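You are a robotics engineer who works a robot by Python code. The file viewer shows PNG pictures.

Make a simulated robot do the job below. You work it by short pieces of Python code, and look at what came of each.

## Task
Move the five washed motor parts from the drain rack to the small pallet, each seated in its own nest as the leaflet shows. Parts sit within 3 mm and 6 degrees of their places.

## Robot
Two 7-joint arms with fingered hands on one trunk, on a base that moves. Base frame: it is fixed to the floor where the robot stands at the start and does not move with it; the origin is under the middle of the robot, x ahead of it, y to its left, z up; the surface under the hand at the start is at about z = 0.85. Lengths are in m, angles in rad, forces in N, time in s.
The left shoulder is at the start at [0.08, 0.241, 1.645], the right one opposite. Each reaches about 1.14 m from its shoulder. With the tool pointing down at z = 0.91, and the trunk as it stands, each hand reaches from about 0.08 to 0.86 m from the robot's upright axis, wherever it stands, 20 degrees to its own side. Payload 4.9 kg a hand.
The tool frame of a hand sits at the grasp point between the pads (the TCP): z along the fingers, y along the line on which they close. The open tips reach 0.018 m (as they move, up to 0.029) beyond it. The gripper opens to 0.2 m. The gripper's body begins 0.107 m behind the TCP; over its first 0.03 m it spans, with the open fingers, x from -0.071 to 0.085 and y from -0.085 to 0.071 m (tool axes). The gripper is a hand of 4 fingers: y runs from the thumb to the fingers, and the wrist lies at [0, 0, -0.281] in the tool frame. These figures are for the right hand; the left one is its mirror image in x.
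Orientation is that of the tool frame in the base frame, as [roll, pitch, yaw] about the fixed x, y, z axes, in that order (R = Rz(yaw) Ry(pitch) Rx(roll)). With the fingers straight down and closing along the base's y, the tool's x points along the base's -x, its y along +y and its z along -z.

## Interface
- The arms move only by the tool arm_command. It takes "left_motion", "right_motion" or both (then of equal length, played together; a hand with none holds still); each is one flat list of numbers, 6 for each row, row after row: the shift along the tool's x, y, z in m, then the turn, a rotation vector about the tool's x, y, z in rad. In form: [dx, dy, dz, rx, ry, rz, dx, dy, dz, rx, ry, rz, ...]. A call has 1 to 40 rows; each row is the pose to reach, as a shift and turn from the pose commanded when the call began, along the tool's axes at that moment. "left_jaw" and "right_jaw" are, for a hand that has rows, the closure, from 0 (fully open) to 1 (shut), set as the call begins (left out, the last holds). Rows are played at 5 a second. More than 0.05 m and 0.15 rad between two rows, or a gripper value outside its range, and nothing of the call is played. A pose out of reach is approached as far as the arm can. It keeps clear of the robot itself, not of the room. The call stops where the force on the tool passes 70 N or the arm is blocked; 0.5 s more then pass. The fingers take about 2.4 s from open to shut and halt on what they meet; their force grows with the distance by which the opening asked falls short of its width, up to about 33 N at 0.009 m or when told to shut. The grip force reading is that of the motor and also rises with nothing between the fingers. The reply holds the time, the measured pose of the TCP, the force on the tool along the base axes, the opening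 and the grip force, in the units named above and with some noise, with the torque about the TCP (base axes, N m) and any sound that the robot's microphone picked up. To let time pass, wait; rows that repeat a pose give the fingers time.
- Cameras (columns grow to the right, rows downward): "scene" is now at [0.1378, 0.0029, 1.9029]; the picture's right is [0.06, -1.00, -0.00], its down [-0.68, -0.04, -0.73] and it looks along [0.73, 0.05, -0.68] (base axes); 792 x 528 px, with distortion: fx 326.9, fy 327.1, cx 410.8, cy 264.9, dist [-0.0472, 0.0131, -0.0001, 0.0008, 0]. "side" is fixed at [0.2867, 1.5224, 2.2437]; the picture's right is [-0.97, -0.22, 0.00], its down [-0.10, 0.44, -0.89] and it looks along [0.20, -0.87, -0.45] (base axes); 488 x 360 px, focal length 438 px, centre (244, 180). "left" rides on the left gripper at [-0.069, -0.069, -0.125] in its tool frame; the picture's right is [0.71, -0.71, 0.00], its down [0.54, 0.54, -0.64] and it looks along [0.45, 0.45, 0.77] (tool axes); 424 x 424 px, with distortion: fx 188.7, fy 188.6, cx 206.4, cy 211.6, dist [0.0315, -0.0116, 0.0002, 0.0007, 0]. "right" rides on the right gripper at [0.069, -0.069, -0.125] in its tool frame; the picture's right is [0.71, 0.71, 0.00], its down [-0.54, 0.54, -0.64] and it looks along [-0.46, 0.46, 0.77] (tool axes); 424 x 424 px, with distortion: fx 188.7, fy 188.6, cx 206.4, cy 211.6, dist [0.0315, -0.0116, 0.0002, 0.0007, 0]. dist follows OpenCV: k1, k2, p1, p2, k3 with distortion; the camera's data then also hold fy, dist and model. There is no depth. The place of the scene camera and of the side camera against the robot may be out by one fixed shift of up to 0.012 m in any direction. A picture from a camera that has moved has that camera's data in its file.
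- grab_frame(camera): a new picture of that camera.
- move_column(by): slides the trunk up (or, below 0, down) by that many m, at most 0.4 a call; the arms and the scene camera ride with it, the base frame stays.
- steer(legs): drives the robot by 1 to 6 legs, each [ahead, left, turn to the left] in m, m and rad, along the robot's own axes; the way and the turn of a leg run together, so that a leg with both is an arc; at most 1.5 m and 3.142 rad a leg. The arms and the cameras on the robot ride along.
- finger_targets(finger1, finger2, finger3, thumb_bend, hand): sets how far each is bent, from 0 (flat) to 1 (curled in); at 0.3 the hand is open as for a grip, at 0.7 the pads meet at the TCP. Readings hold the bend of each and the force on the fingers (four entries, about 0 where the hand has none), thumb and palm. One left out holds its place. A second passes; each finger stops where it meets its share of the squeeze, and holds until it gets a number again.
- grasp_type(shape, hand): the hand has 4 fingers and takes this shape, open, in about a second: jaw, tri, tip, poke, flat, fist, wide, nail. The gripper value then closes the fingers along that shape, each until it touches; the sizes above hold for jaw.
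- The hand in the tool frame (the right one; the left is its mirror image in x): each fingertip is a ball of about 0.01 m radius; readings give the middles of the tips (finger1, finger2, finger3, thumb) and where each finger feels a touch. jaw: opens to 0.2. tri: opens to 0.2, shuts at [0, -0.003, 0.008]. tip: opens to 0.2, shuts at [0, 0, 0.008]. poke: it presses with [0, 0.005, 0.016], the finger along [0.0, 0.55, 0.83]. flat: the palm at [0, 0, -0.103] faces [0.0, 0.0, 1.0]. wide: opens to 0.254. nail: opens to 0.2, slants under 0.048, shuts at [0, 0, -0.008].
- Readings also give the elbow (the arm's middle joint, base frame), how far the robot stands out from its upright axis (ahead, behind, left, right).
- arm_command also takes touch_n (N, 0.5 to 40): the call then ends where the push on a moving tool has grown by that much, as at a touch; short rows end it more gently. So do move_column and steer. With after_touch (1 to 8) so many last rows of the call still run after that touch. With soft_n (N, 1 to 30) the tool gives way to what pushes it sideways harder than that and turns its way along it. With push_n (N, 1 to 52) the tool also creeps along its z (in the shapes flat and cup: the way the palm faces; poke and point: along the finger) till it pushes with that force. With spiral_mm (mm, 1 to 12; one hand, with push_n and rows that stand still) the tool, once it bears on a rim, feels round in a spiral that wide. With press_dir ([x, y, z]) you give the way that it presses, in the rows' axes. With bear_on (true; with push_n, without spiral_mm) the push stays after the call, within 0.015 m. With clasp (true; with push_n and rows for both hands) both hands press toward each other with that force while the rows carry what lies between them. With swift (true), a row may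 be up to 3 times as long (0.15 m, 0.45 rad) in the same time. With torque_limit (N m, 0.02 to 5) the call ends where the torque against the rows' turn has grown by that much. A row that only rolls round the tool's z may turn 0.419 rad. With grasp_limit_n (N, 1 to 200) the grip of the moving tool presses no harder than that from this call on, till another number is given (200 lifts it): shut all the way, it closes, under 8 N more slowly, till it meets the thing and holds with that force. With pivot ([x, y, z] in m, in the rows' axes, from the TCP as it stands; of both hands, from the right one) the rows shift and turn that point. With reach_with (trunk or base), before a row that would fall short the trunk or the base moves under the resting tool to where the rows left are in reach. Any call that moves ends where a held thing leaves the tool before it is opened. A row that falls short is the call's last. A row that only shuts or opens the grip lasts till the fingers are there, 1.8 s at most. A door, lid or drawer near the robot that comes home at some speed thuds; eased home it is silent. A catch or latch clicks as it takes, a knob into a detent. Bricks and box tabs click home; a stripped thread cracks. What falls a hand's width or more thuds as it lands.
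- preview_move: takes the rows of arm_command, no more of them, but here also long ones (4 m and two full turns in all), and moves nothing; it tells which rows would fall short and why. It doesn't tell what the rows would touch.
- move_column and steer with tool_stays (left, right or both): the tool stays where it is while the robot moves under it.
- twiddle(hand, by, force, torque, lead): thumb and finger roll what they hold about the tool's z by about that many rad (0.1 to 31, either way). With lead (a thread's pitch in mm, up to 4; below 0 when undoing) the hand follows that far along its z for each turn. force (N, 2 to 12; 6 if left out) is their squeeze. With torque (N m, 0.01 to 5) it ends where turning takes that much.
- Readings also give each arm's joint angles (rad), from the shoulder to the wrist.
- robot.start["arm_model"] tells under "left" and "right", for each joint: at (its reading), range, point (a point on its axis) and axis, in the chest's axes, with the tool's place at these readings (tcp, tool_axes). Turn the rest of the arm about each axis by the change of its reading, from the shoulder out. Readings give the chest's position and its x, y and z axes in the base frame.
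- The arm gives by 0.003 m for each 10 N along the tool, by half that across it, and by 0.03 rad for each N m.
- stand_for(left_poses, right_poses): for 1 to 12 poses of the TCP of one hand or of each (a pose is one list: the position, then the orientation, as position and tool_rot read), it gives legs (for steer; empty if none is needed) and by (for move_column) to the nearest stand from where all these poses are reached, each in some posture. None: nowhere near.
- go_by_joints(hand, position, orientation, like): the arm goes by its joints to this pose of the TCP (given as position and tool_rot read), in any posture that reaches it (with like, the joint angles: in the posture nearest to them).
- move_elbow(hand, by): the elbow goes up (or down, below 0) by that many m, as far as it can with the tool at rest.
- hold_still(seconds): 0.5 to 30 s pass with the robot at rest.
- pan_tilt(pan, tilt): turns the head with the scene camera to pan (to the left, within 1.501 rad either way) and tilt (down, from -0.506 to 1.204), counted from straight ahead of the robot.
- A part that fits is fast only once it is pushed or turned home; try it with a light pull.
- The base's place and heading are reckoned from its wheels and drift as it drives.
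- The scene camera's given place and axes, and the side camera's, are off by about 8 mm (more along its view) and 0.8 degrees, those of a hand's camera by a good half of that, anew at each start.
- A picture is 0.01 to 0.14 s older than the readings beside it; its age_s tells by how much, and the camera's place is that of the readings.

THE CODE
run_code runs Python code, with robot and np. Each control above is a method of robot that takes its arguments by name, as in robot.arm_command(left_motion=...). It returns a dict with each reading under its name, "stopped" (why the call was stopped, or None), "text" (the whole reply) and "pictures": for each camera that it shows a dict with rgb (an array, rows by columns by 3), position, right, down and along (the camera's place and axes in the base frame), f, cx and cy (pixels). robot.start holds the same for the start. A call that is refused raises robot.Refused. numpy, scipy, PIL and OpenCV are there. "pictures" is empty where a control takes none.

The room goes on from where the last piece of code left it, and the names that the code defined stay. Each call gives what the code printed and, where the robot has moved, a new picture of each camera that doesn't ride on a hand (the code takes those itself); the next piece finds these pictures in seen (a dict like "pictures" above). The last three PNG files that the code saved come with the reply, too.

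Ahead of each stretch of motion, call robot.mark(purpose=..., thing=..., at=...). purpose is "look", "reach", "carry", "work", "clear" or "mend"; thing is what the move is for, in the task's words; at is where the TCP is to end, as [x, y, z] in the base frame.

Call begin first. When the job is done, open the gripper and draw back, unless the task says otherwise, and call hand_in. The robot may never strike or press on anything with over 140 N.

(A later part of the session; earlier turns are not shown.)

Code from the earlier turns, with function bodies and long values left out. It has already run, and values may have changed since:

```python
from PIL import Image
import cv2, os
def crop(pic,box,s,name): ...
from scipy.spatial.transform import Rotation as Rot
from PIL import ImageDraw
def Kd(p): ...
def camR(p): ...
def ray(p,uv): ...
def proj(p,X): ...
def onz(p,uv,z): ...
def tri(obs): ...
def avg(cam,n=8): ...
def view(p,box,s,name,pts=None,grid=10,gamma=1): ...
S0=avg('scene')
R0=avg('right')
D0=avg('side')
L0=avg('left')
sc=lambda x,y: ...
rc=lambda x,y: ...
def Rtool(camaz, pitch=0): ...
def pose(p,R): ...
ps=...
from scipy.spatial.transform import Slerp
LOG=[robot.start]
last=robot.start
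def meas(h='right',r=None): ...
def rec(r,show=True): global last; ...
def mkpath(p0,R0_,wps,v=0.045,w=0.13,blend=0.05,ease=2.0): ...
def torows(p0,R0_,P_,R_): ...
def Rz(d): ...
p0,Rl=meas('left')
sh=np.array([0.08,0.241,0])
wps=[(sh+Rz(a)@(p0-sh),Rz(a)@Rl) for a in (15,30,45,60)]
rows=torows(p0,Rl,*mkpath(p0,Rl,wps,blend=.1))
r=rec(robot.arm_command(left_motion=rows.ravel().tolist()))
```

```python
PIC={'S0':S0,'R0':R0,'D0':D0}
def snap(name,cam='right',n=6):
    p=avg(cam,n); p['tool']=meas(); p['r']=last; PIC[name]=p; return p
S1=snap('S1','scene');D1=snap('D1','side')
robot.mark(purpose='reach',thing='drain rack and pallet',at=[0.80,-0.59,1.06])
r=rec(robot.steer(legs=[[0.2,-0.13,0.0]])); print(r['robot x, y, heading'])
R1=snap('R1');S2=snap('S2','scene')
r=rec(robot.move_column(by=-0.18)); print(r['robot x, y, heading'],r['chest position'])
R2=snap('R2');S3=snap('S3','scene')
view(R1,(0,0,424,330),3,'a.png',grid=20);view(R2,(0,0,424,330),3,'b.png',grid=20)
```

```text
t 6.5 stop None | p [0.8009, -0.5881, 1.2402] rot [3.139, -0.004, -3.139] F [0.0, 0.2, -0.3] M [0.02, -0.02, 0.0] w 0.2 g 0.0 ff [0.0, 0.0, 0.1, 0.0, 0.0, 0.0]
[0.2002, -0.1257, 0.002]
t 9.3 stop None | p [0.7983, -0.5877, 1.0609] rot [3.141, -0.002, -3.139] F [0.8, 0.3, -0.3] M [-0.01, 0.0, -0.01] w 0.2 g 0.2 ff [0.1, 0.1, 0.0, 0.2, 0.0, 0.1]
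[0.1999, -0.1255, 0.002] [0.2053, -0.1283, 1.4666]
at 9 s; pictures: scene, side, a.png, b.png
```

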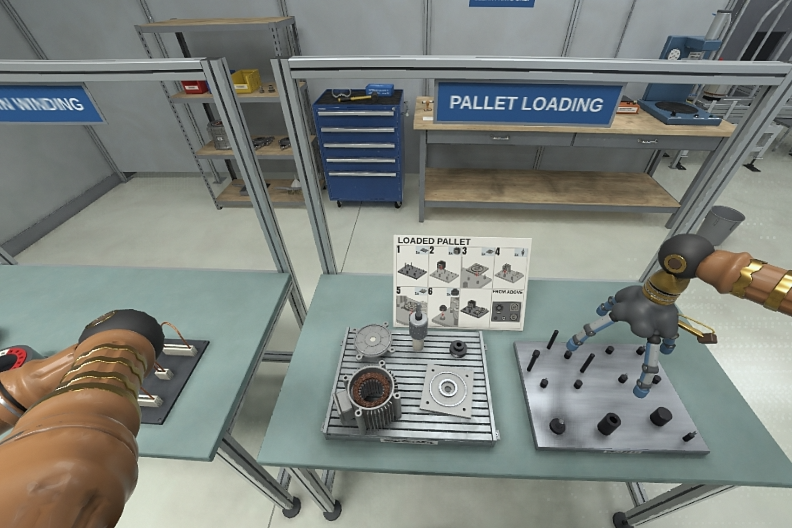

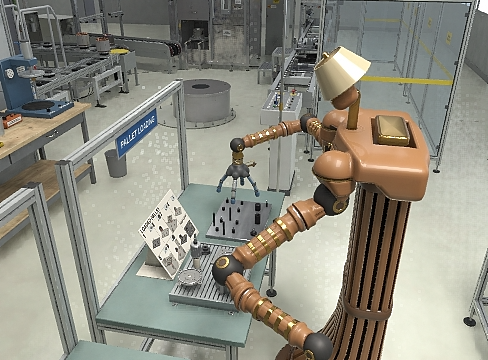

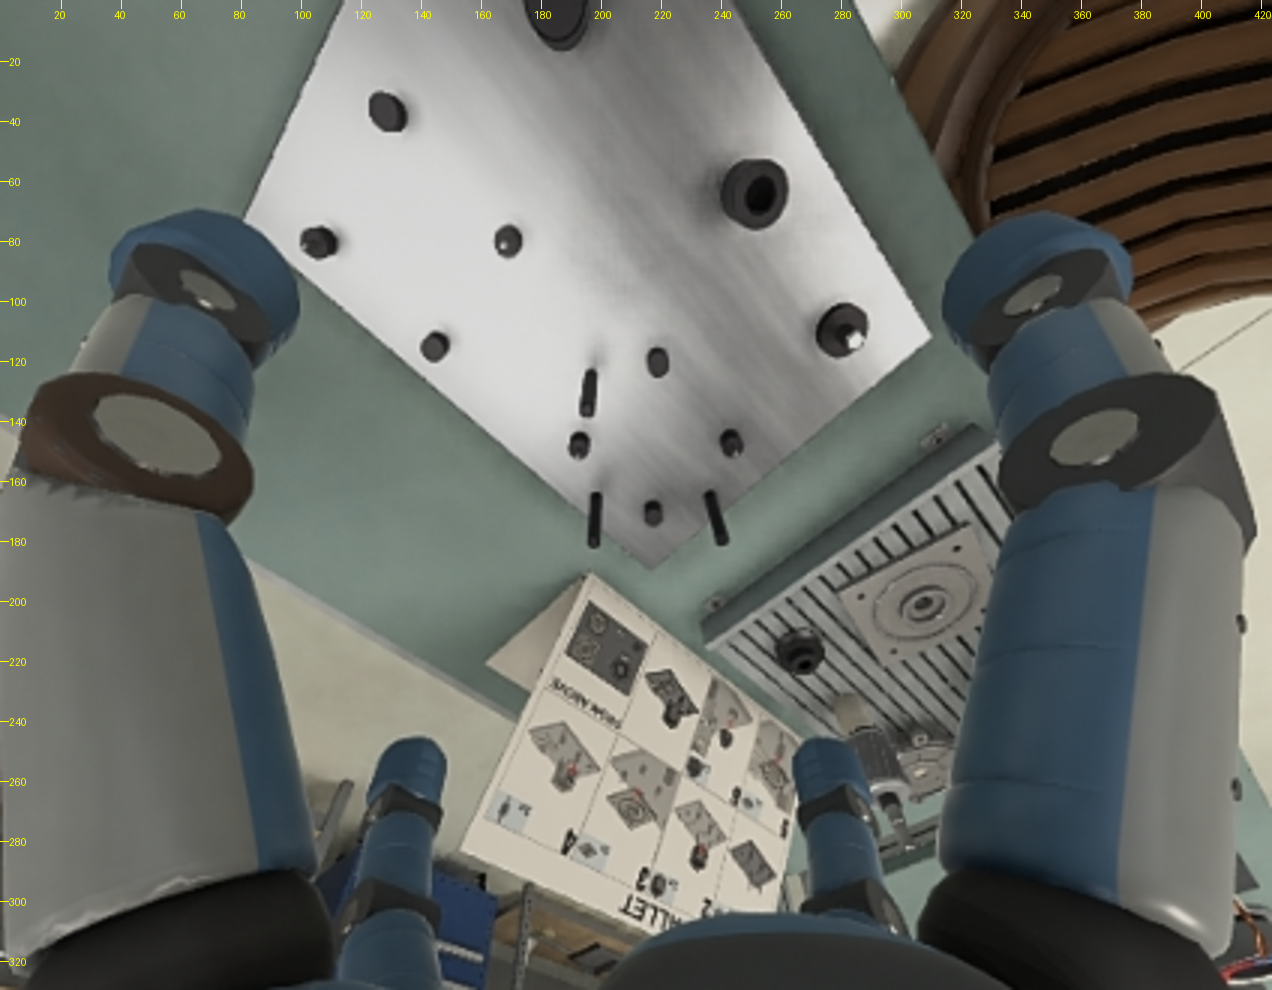

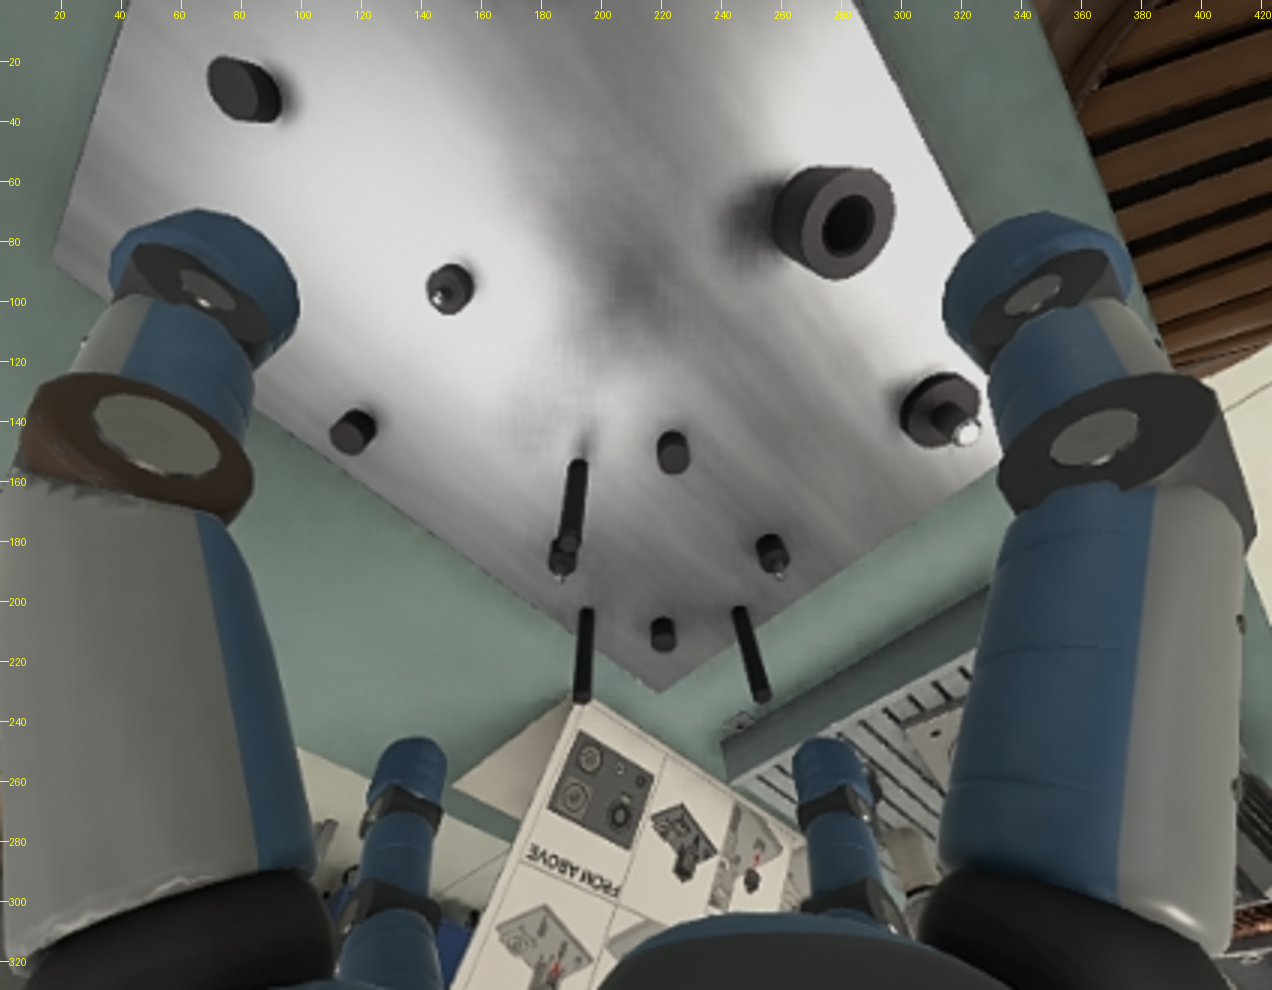

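```python
view(S3,(388,230,536,336),9,'a.png',grid=0);view(S3,(315,315,505,455),7,'b.png');view(S3,(505,320,715,460),6,'c.png')
```

```text
at 9 s; pictures: a.png, b.png, c.png
```

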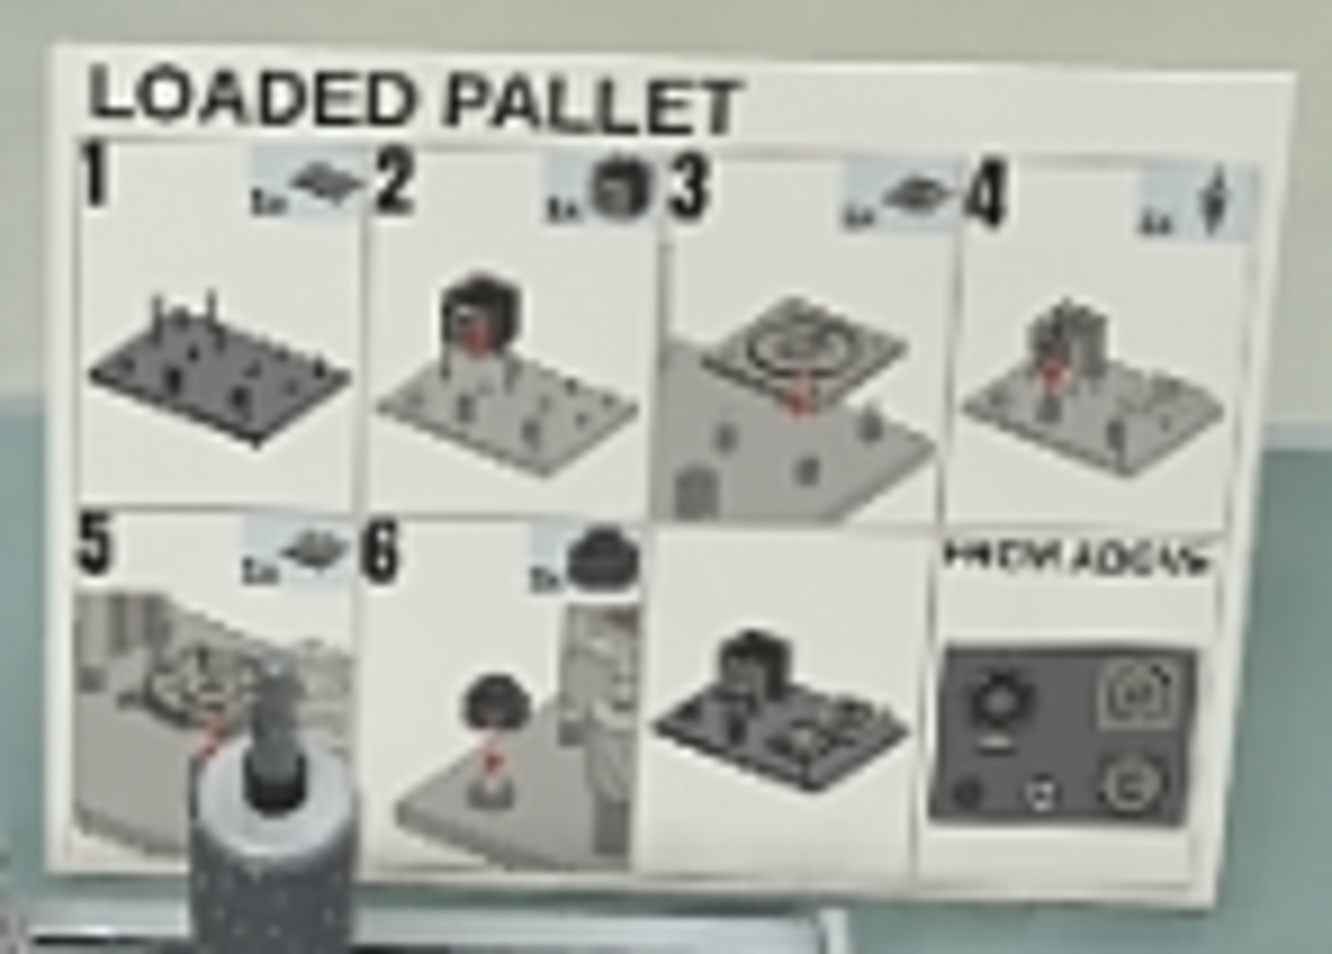

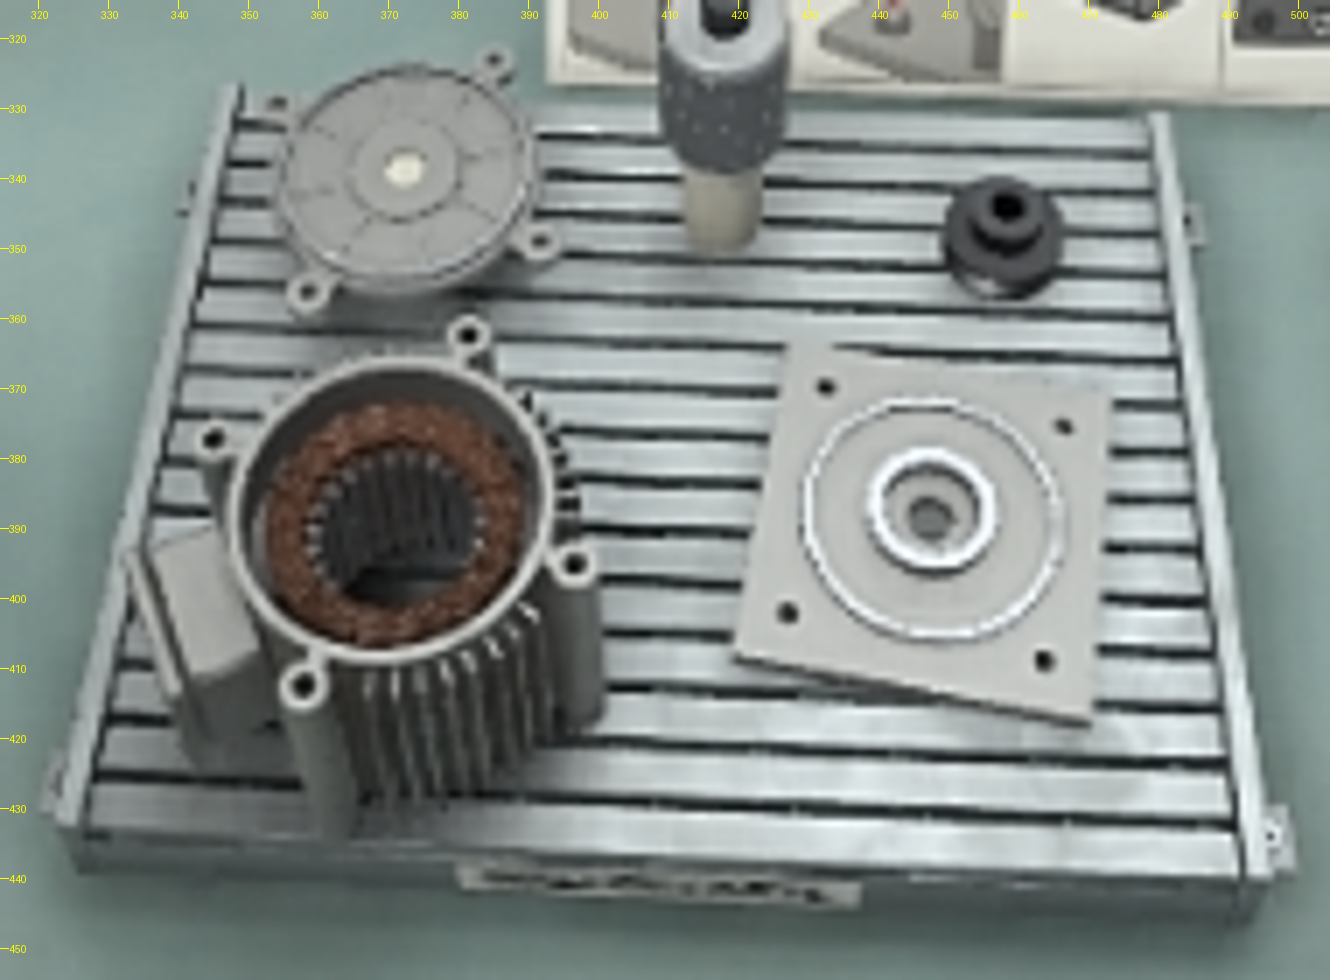

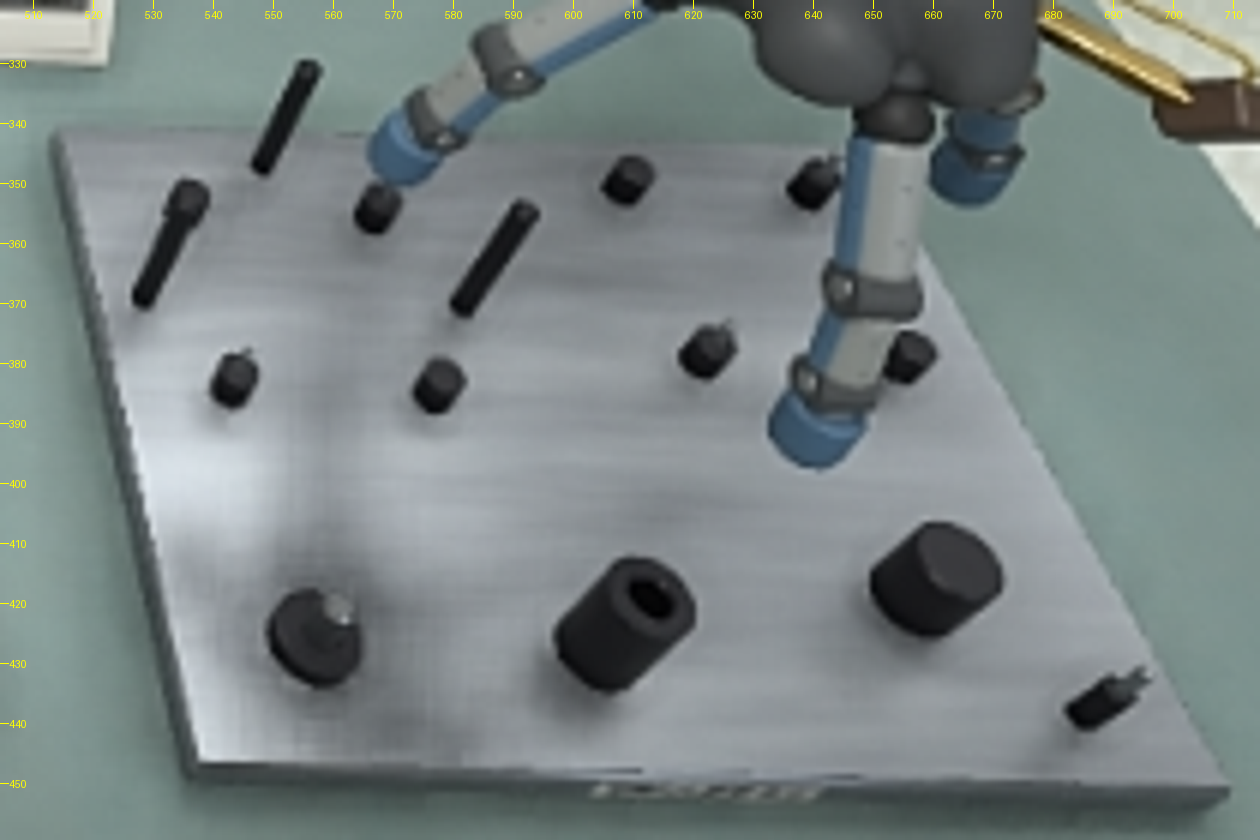

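```python
print(onz(S3,[(393,327),(523,330.5)],0.856), tri([(S3,(532,238)),(R1,(153.5,283.3))]))
def go(wps,jaw=None,v=0.045,w=0.13,blend=0.05,ease=2.0,preview=False,hold=0,**kw):
    p0,R_0=meas()
    rows=torows(p0,R_0,*mkpath(p0,R_0,wps,v,w,blend,ease))
    if hold: rows=np.r_[rows,np.repeat(rows[-1:],hold,0)]
    if preview:
        print(len(rows),robot.preview_move(right_motion=rows.ravel().tolist())['text']); return
    if jaw is not None: kw['right_jaw']=float(jaw)
    return rec(robot.arm_command(right_motion=rows.ravel().tolist(),**kw))
wp=[([0.955,-0.29,1.055],Rtool(180,25))]
go(wp,preview=True)
```

```text
[[ 0.9729 -0.0244  0.856 ]
 [ 0.9841 -0.4457  0.856 ]] (array([ 1.1353, -0.4407,  1.1169]), [array([ 0.0326, -0.1536]), array([ 0.1162, -0.1762])])
10 every row is in reach
right fingertips at the last pose, as now bent (base frame): [[0.889, -0.213, 1.016], [1.029, -0.214, 1.081], [1.028, -0.368, 1.081], [0.888, -0.368, 1.015]]
at 9 s; pictures: scene, side
```

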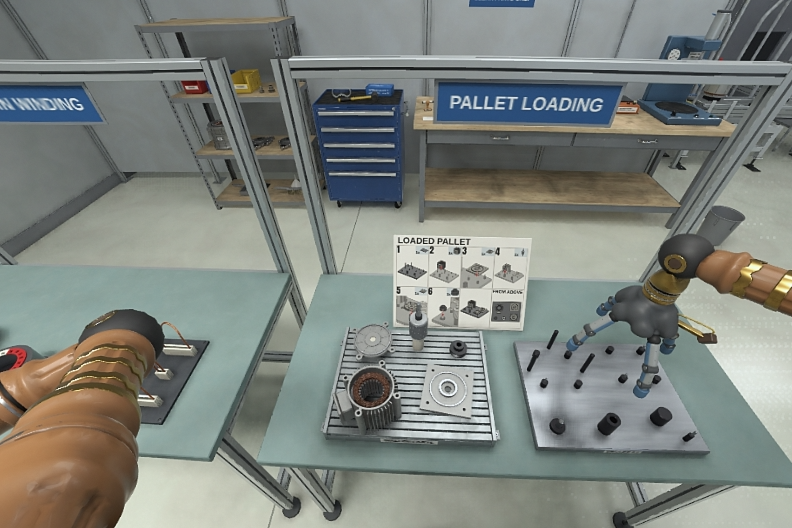

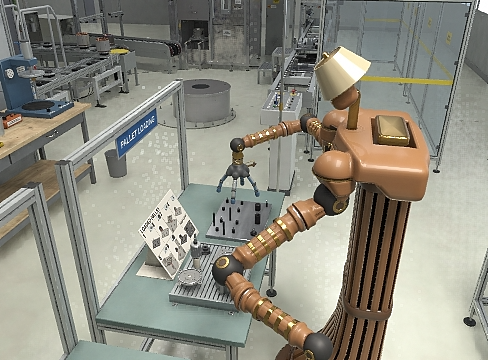

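```python
robot.mark(purpose='look',thing='leaflet',at=[0.955,-0.29,1.055])
go(wp)
R3=snap('R3',n=10); S4=snap('S4','scene')
def rectify(p,O,ex,ey,w,h,res):
    u,v=np.meshgrid(np.arange(int(w/res))*res,np.arange(int(h/res))*res)
    X=np.array(O)+u[...,None]*ex+v[...,None]*ey
    uv=proj(p,X.reshape(-1,3)).reshape(u.shape+(2,)).astype(np.float32)
    return cv2.remap(p['rgb'],uv[...,0],uv[...,1],cv2.INTER_LANCZOS4)
TL=np.array([1.124,-0.019,1.117]);TR=np.array([1.135,-0.441,1.117]);BL=np.array([0.973,-0.024,0.856])
ex=(TR-TL)/np.linalg.norm(TR-TL);ey=(BL-TL)/np.linalg.norm(BL-TL)
Image.fromarray(rectify(R3,TL-.01*ex-.01*ey,ex,ey,.45,.33,.0003)).save('a.png')
view(R3,(0,0,424,330),3,'b.png',grid=20)
```

```text
t 12.4 stop None | p [0.9561, -0.2893, 1.0542] rot [2.825, 0.302, 2.304] F [-0.4, -0.3, 0.2] M [-0.01, 0.01, 0.0] w 0.2 g 0.0 ff [0.1, 0.0, 0.0, 0.0, 0.1, 0.1]
   >> right joints allow a turn about the tool's z of: [3.491, -4.014]
at 12 s; pictures: scene, side, a.png, b.png
```

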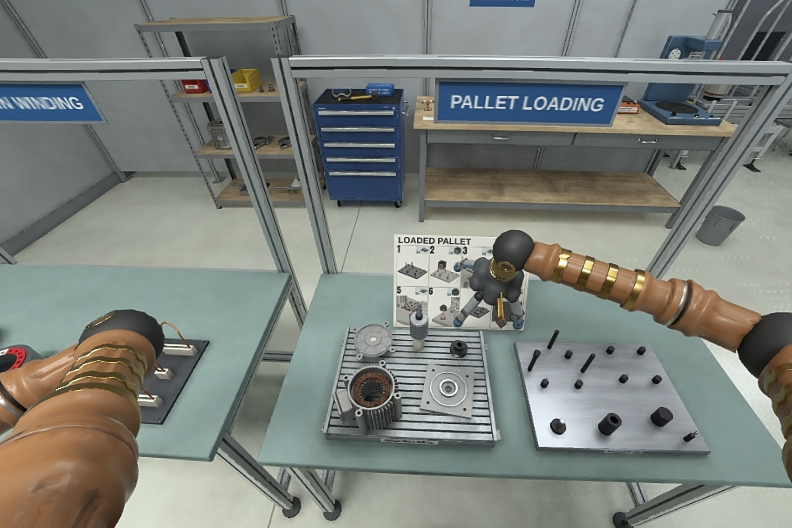

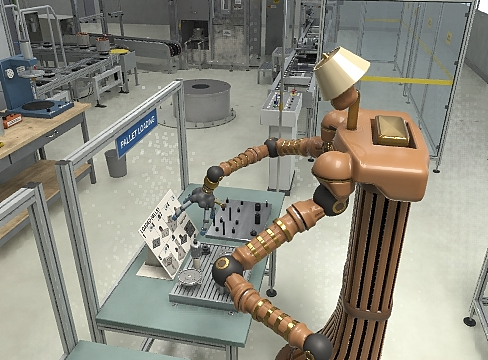

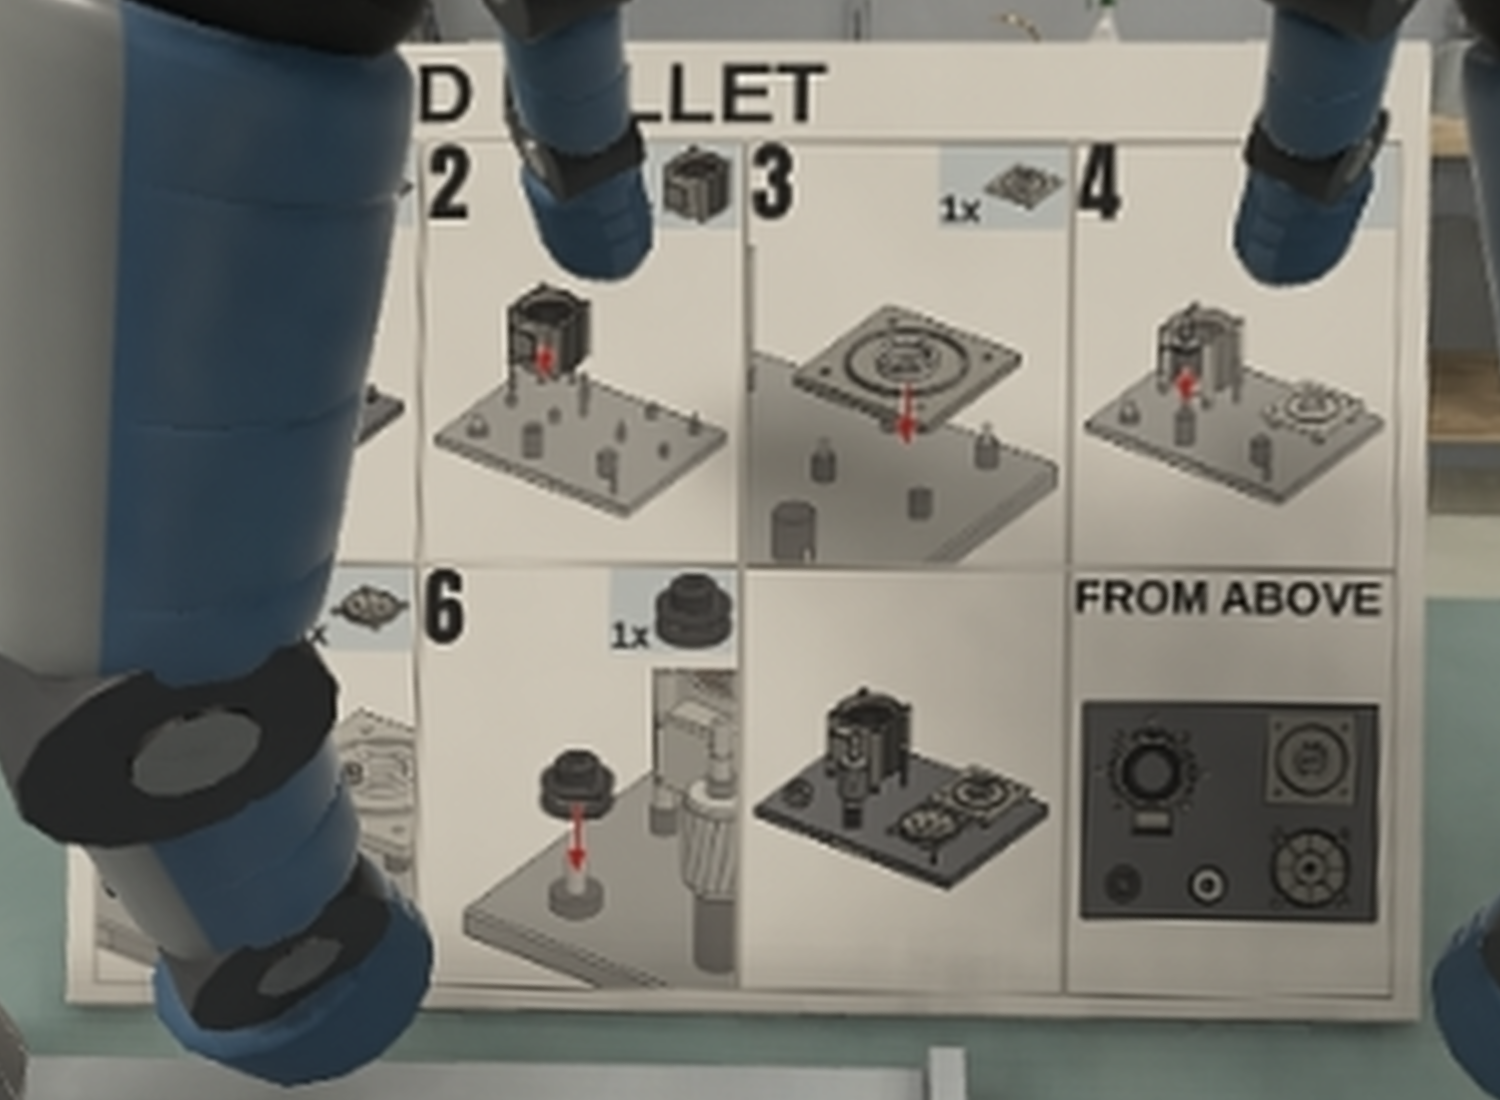

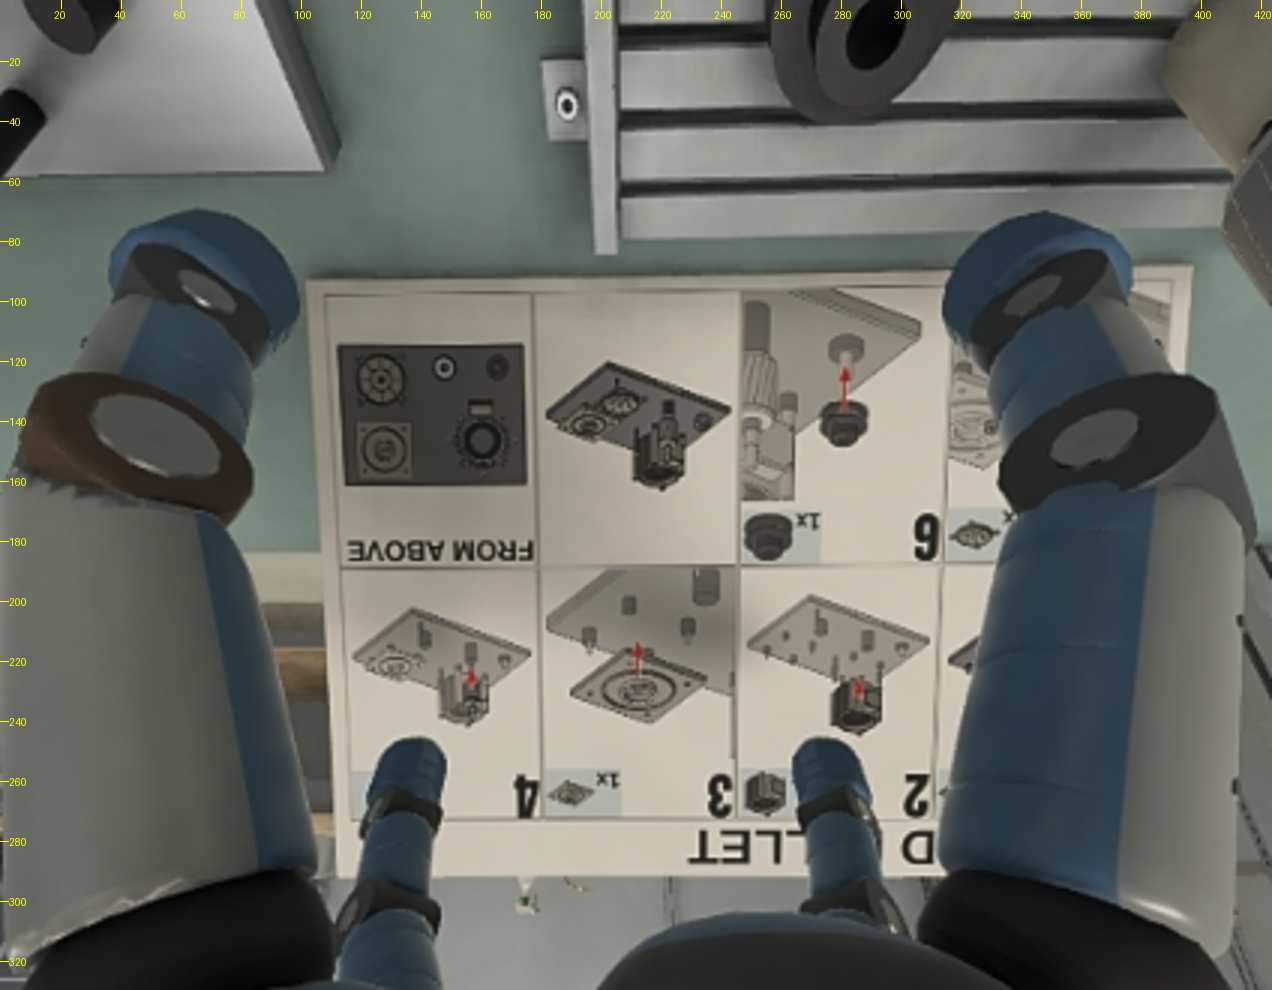

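```python
Image.fromarray(rectify(R3,TL+.305*ex+.19*ey,ex,ey,.105,.085,.0001)).save('c.png')
robot.mark(purpose='reach',thing='stator housing',at=[0.697,-0.007,1.085])
go([([0.74,-0.27,1.12],Rtool(175,6)),([0.697,-0.007,1.085],Rtool(164.5))],blend=0.1)
R4=snap('R4'); S5=snap('S5','scene')
view(R4,(0,0,424,330),3,'a.png',grid=20)
```

```text
t 15.5 stop None | p [0.6951, -0.0094, 1.0851] rot [-3.139, 0.006, 2.085] F [-0.2, -0.3, -0.1] M [0.0, 0.01, -0.03] w 0.2 g 0.1 ff [0.0, 0.0, 0.0, 0.0, 0.1, 0.0]
   >> right joints allow a turn about the tool's z of: [1.92, -4.189]
at 15 s; pictures: scene, side, c.png, a.png
```

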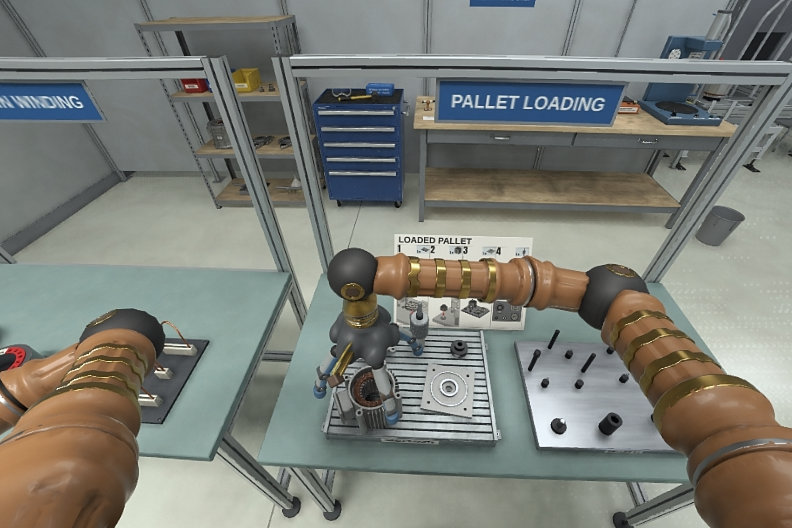

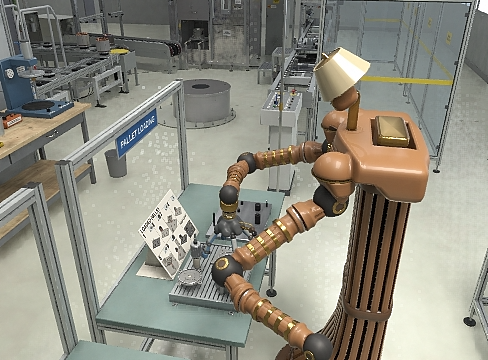

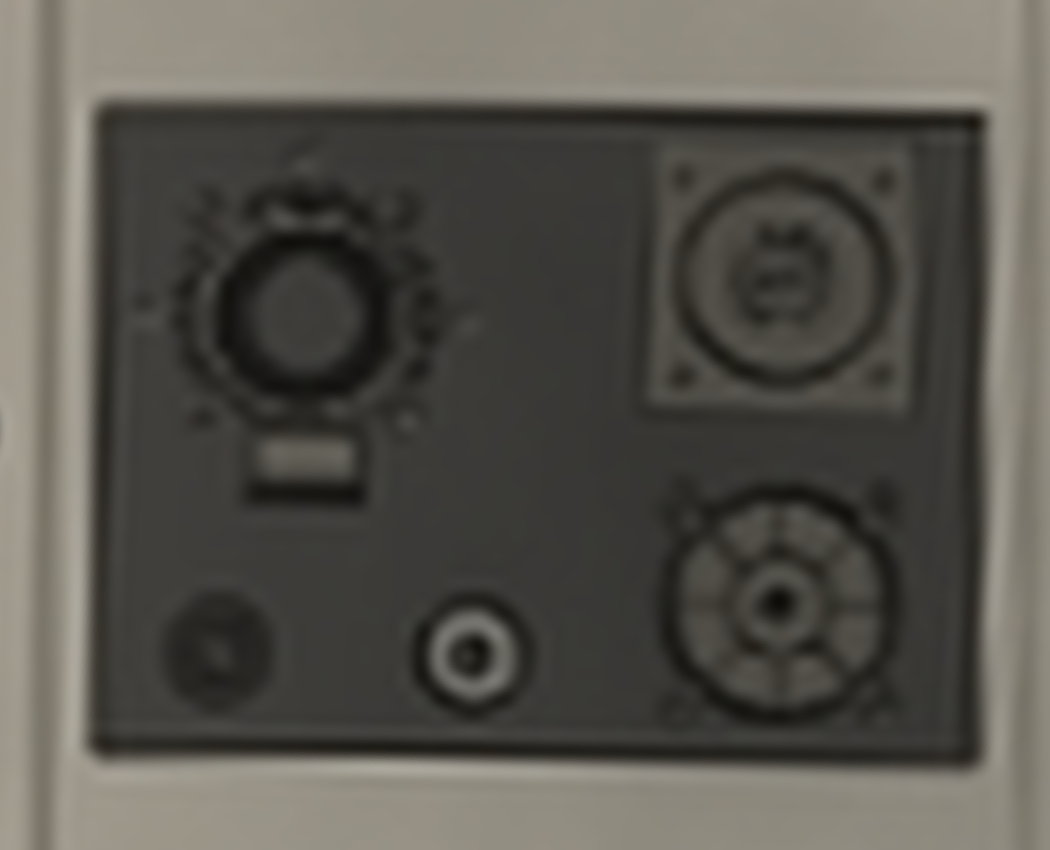

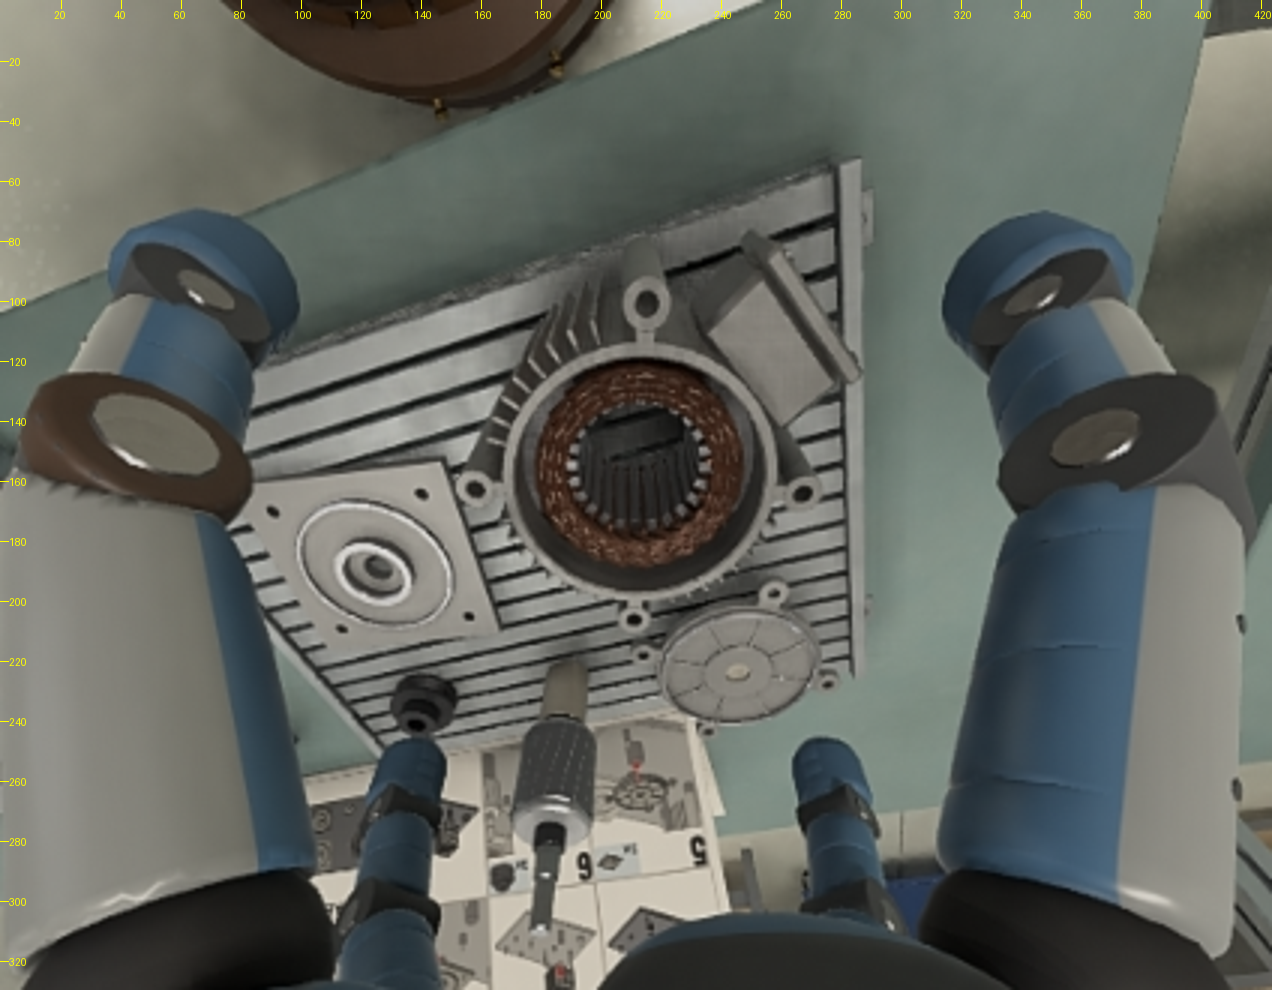

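```python
from scipy.optimize import least_squares
from scipy.ndimage import map_coordinates, gaussian_filter
from scipy.spatial import ConvexHull
PRE={'S0','S1','R0'}
PAR={'he':np.zeros(6),'se':np.zeros(6),'de':np.zeros(6),'dr':np.zeros(3),'eb':np.zeros(3)}
def cam(name,par=None):
    par=par or PAR; p=PIC[name]; k={'R':'he','S':'se','D':'de'}[name[0]]
    if '_R' not in p: p['_R']=camR(p); p['_g']=p['rgb'].astype(float).mean(2)
    R=p['_R']; t=p['position']+R@par[k][:3]; R=R@cv2.Rodrigues(par[k][3:].copy())[0]
    if name in PRE:
        d=par['dr']; Q=cv2.Rodrigues(np.array([0,0,d[2]]))[0]; c=np.array([.8,-.35,0]); t=Q@(t-c)+c+[d[0],d[1],0]; R=Q@R
    q=dict(p); q.update(position=t,right=R[:,0],down=R[:,1],along=R[:,2],_R=R); return q
def proj(p,X):
    R=p['_R'] if '_R' in p else camR(p)
    Xc=(np.asarray(X,float).reshape(-1,3)-p['position'])@R; x=Xc[:,0]/Xc[:,2];y=Xc[:,1]/Xc[:,2]
    k1,k2,p1,p2,k3=p.get('dist',np.zeros(5)); r2=x*x+y*y; f=1+k1*r2+k2*r2*r2
    return np.c_[p['f']*(x*f+2*p1*x*y+p2*(r2+2*x*x))+p['cx'],p.get('fy',p['f'])*(y*f+p1*(r2+2*y*y)+2*p2*x*y)+p['cy']]
def blob(name,uv,rad,sign=-1):
    g=cam(name)['_g']; uv=np.array(uv,float)
    for it in range(8):
        s=np.arange(-rad,rad+.01,.25); U,V=np.meshgrid(s,s); m=U*U+V*V<=rad*rad
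        I=sign*map_coordinates(g,[uv[1]+V[m],uv[0]+U[m]],order=1)
        thr=(I.max()+np.percentile(I,25))/2; w=np.clip(I-thr,0,None)
        uv=uv+[(w*U[m]).sum()/w.sum(),(w*V[m]).sum()/w.sum()]
    return uv
OBS=[]
def addp(pt,name,uv,rad=0,sig=0.25,sign=-1):
    if rad: uv=blob(name,uv,rad,sign)
    OBS[:]=[o for o in OBS if not(o[0]==pt and o[1]==name)]
    OBS.append((pt,name,np.array(uv,float),sig))
for k,uv in zip(['L1','L2','L3','L4'],[(215,100.3),(158,162.3),(210.7,206),(266.5,164)]): addp(k,'R4',uv,5 if k!='L3' else 4)
for k,uv in zip(['L1','L2','L3','L4'],[(357.8,412.5),(396.5,395),(381.3,362.3),(345,377.2)]): addp(k,'S3',uv,2.5)
for k,uv in zip(['L1','L2','L3','L4'],[(418.5,374),(445.5,361.5),(431,339),(405.5,349.5)]): addp(k,'S0',uv,2)
for k,uv in zip(['F1','F2','F3','F4'],[(155.7,205),(113.5,209),(90.3,170),(139.7,164)]): addp(k,'R4',uv,3.2)
for k,uv in zip(['F1','F2','F3','F4'],[(432.3,369.7),(466.3,375.4),(463.6,409),(427,402)]): addp(k,'S3',uv,2.5)
for k,uv in zip(['F1','F2','F3','F4'],[(467,346.3),(493.5,350.5),(493,374.3),(465,369.5)]): addp(k,'S0',uv,2)
for k,uv in zip(['F1','F2','F3','F4'],[(226,227.7),(209.3,211.3),(234,197.3),(248.7,215.3)]): addp(k,'R0',uv,2)
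for k,uv in zip(['F1','F2','F3'],[(297.5,216.3),(285.5,199),(318,182)]): addp(k,'R1',uv,2)
for k,uv in zip(['E1','E2','E3','E4'],[(257,197),(213.3,218),(235,243),(275,227)]):
    if k in('E1','E2'): addp(k,'R4',uv,2.5)
for k,uv in zip(['E1','E2'],[(358.4,356.2),(391.5,349)]): addp(k,'S3',uv,2)
# corners (hand picked)
for n,uv in [('R1',(309.7,111.7)),('R0',(210.3,134)),('S3',(537.5,446.5))]: addp('Pnl',n,uv,sig=.7)
for n,uv in [('R1',(217,189.3)),('R2',(218.7,230.3)),('R3',(107.3,56.3)),('S3',(514.7,340.5))]: addp('Pfl',n,uv,sig=.7)
for n,uv in [('R1',(195.3,190)),('R3',(101.3,93)),('S3',(522.3,330.3)),('R0',(127.7,203))]: addp('LBR',n,uv,sig=.7)
for n,uv in [('R1',(153,283)),('R3',(111.3,292)),('S3',(531.7,237.7))]: addp('LTR',n,uv,sig=.7)
for o in OBS:
    if o[0] not in PAR: PAR[o[0]]=tri([(cam(q[1]),q[2]) for q in OBS if q[0]==o[0]])[0]
EDG=[]   # (object, picture, angle, zsel, uv, normal, sig)
PRI={'he':(np.zeros(6),np.array([.004]*3+[.007]*3)),'se':(np.zeros(6),np.array([.008]*3+[.012]*3)),'de':(np.zeros(6),np.array([.01]*3+[.012]*3)),'dr':(np.zeros(3),np.array([.004,.004,.005])),'eb':(np.zeros(3),np.ones(3)*.3)}
EXTRA=[]
def solve(keys=None,verbose=True):
    keys=keys or list(PAR); idx=np.cumsum([0]+[len(PAR[k]) for k in keys])
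    def un(x):
        par=dict(PAR)
        for i,k in enumerate(keys): par[k]=x[idx[i]:idx[i+1]]
        return par
    def res(x):
        par=un(x); C={}
        def c(n):
            if n not in C: C[n]=cam(n,par)
            return C[n]
        out=[(proj(c(n),par[k])[0]-uv)/s for k,n,uv,s in OBS]
        for k,n,a,t,uv,nr,s in EDG:
            x_,y_,r_,z0,z1=par[k]
            X=np.c_[x_+r_*np.cos(a),y_+r_*np.sin(a),z0+(z1-z0)*t]
            out.append((((proj(c(n),X)-uv)*nr).sum(1)+par['eb']['RSD'.index(n[0])])/s)
        for k,(m,s) in PRI.items(): out.append((par[k]-m)/s)
        for f in EXTRA: out.append(np.atleast_1d(f(par)))
        return np.concatenate(out)
    x0=np.concatenate([PAR[k] for k in keys])
    so=least_squares(res,x0,loss='soft_l1',f_scale=1.5,x_scale=1e-3,max_nfev=25)
    PAR.update(un(so.x)); sd=np.sqrt(np.diag(np.linalg.pinv(so.jac.T@so.jac)))
    SD={k:sd[idx[i]:idx[i+1]] for i,k in enumerate(keys)}
    if verbose:
        print('rms',np.sqrt(np.mean(so.fun**2)),len(so.fun))
        for k in keys: print(k,PAR[k],'+-',(SD[k]*1000).round(1))
    return SD
solve()
for k,n,uv,s in OBS:
    e=proj(cam(n),PAR[k])[0]-uv
    if np.abs(e).max()>.4: print(k,n,e)
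```

```text
rms 0.3079925384409464 122
he [ 0.0011  0.0001 -0.0027  0.0005  0.0024  0.0003] +- [2.3 3.3 1.8 3.3 2.6 2.8]
se [-0.0018  0.003   0.0045  0.0062  0.0017  0.0063] +- [3.7 4.1 3.3 3.2 3.2 3.1]
de [ 0. -0. -0.  0. -0. -0.] +- [10. 10. 10. 12. 12. 12.]
dr [-0.0019  0.0029  0.0002] +- [0.9 0.8 2.5]
eb [-0.  0.  0.] +- [300. 300. 300.]
L1 [0.6361 0.0165 0.9988] +- [2.4 2.  3.8]
L2 [ 0.6815 -0.0658  0.9982] +- [2.3 2.  3.6]
L3 [ 0.7632 -0.0208  0.9988] +- [2.5 1.7 3.8]
L4 [0.7178 0.0612 0.9993] +- [3.5 2.1 5.7]
F1 [ 0.8082 -0.151   0.8972] +- [1.6 1.7 3.7]
F2 [ 0.7952 -0.2438  0.8974] +- [1.6 1.9 3.6]
F3 [ 0.7025 -0.2306  0.8974] +- [1.8 2.1 3.5]
F4 [ 0.7154 -0.1381  0.8974] +- [1.9 1.9 3.7]
E1 [0.8193 0.0543 0.9304] +- [4.2 1.7 6.2]
E2 [ 0.8467 -0.035   0.9317] +- [2.6 1.6 4.3]
Pnl [ 0.6309 -0.4087  0.8674] +- [2.3 2.7 4.3]
Pfl [ 0.9365 -0.4051  0.8693] +- [1.6 2.2 4. ]
LBR [ 0.9904 -0.4427  0.8532] +- [2.1 2.2 4.9]
LTR [ 1.1376 -0.4398  1.1156] +- [1.9 1.8 3.2]
Pfl R1 [-0.6689  0.3455]
LBR R1 [ 0.7253 -0.1102]
LBR R0 [-0.3405 -0.5747]
at 15 s; pictures: none, as the robot has not moved
```

```python
def sil(c,cy,n=48):
    x,y,r,z0,z1=cy; a=np.linspace(0,2*np.pi,n,endpoint=False)
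    A=np.r_[a,a];T=np.r_[np.zeros(n),np.ones(n)]
    uv=proj(c,np.c_[x+r*np.cos(A),y+r*np.sin(A),z0+(z1-z0)*T])
    h=ConvexHull(uv).vertices; out=[]
    for i,j in zip(h,np.roll(h,-1)):
        d=uv[j]-uv[i];L=np.linalg.norm(d);nr=np.array([d[1],-d[0]])/L
        if T[i]==T[j]:
            da=(A[j]-A[i]+np.pi)%(2*np.pi)-np.pi; out.append((A[i]+da/2,T[i],*nr,L))
        else:
            m=max(1,int(L)); at=np.arctan2(c['position'][1]-y,c['position'][0]-x); cands=at+np.array([1,-1])*np.arccos(r/np.hypot(c['position'][1]-y,c['position'][0]-x))
            aa=cands[np.argmax(np.cos(cands-A[i]))]
            for t in (np.arange(m)+.5)/m: out.append((aa,t,*nr,L/m))
    return np.array(out)
def edge(g,uv,nr,rng,pol=1):
    s=np.arange(-rng-1,rng+1.01,.25)
    I=map_coordinates(g,[uv[:,1,None]+nr[:,1,None]*s,uv[:,0,None]+nr[:,0,None]*s],order=3,mode='nearest')
    G=(I[:,4:]-I[:,:-4]); G=np.abs(G) if pol==0 else pol*G; sg=s[2:-2]
    j=np.clip(G[:,1:-1].argmax(1)+1,1,len(sg)-2); i=np.arange(len(uv))
    a,b,c=G[i,j-1],G[i,j],G[i,j+1]; off=np.clip(.5*(a-c)/np.minimum(a-2*b+c,-1e-6),-1,1)*.25
    return sg[j]+off,b*((b>=a)&(b>=c)),I
def addcyl(k,n,rng=2,occ=(),ming=14,dark=85):
    c=cam(n); S=sil(c,PAR[k]); x,y,r,z0,z1=PAR[k]
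    uv=proj(c,np.c_[x+r*np.cos(S[:,0]),y+r*np.sin(S[:,0]),z0+(z1-z0)*S[:,1]]); nr=S[:,2:4]
    d,st,I=edge(c['_g'],uv,nr,rng); H,W=c['_g'].shape
    ok=(st>ming)&(I.min(1)<dark)&(uv[:,0]>4)&(uv[:,1]>4)&(uv[:,0]<W-4)&(uv[:,1]<H-4)
    for o in occ:
        xo,yo,ro,a0,a1=PAR[o] if isinstance(o,str) else o; a=np.linspace(0,2*np.pi,24)
        hull=cv2.convexHull(proj(c,np.c_[xo+ro*np.cos(np.r_[a,a]),yo+ro*np.sin(np.r_[a,a]),np.repeat([a0,a1],24)]).astype(np.float32))
        ok&=np.array([cv2.pointPolygonTest(hull,(float(u),float(v)),True)<-1.5 for u,v in uv])
    EDG[:]=[e for e in EDG if not(e[0]==k and e[1]==n)]
    if ok.sum()>5: EDG.append((k,n,S[ok,0],S[ok,1],(uv+nr*d[:,None])[ok],nr[ok],0.45/np.sqrt(np.clip(S[ok,4],.05,1))))
zp=0.867
c=cam('S4'); z6=lambda x,y:(505+x/6-.5,320+y/6-.5)
ini={'H1':(231,392,.008,.02),'H2':(434,397,.008,.02),'H3':(372,219,.008,.02),'T1':(143,298,.005,.085),'T2':(262,164,.005,.085),'T3':(463,305,.005,.085),'G1':(701,363,.008,.02),'G2':(903,367,.008,.02),'G3':(807,194,.008,.02),'G4':(622,190,.008,.02),'K':(597,651,.017,.065),'PD':(311,643,.02,.012),'CP':(916,596,.02,.04),'CS':(1085,715,.006,.05)}
for k,(u,v,r_,h) in ini.items():
    X=onz(c,[z6(u,v)],zp)[0]; PAR[k]=np.array([X[0],X[1],r_,zp,zp+h])
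PAR['H4']=PAR['H1']+PAR['H3']-PAR['H2']
CYL=list(ini)+['H4']
def outl(n,ks):
    c=cam(n);o=[]
    for k in ks:
        S=sil(c,PAR[k],24);x,y,r,z0,z1=PAR[k];o.append(proj(c,np.c_[x+r*np.cos(S[:,0]),y+r*np.sin(S[:,0]),z0+(z1-z0)*S[:,1]]))
    return np.concatenate(o)
view(PIC['R2'],(50,0,340,240),4.5,'a.png',pts=outl('R2',CYL));view(PIC['S4'],(505,320,715,460),6,'b.png',pts=outl('S4',CYL));view(PIC['R0'],(0,10,220,210),5,'c.png',pts=outl('R0',CYL))
```

```text
at 15 s; pictures: a.png, b.png, c.png
```

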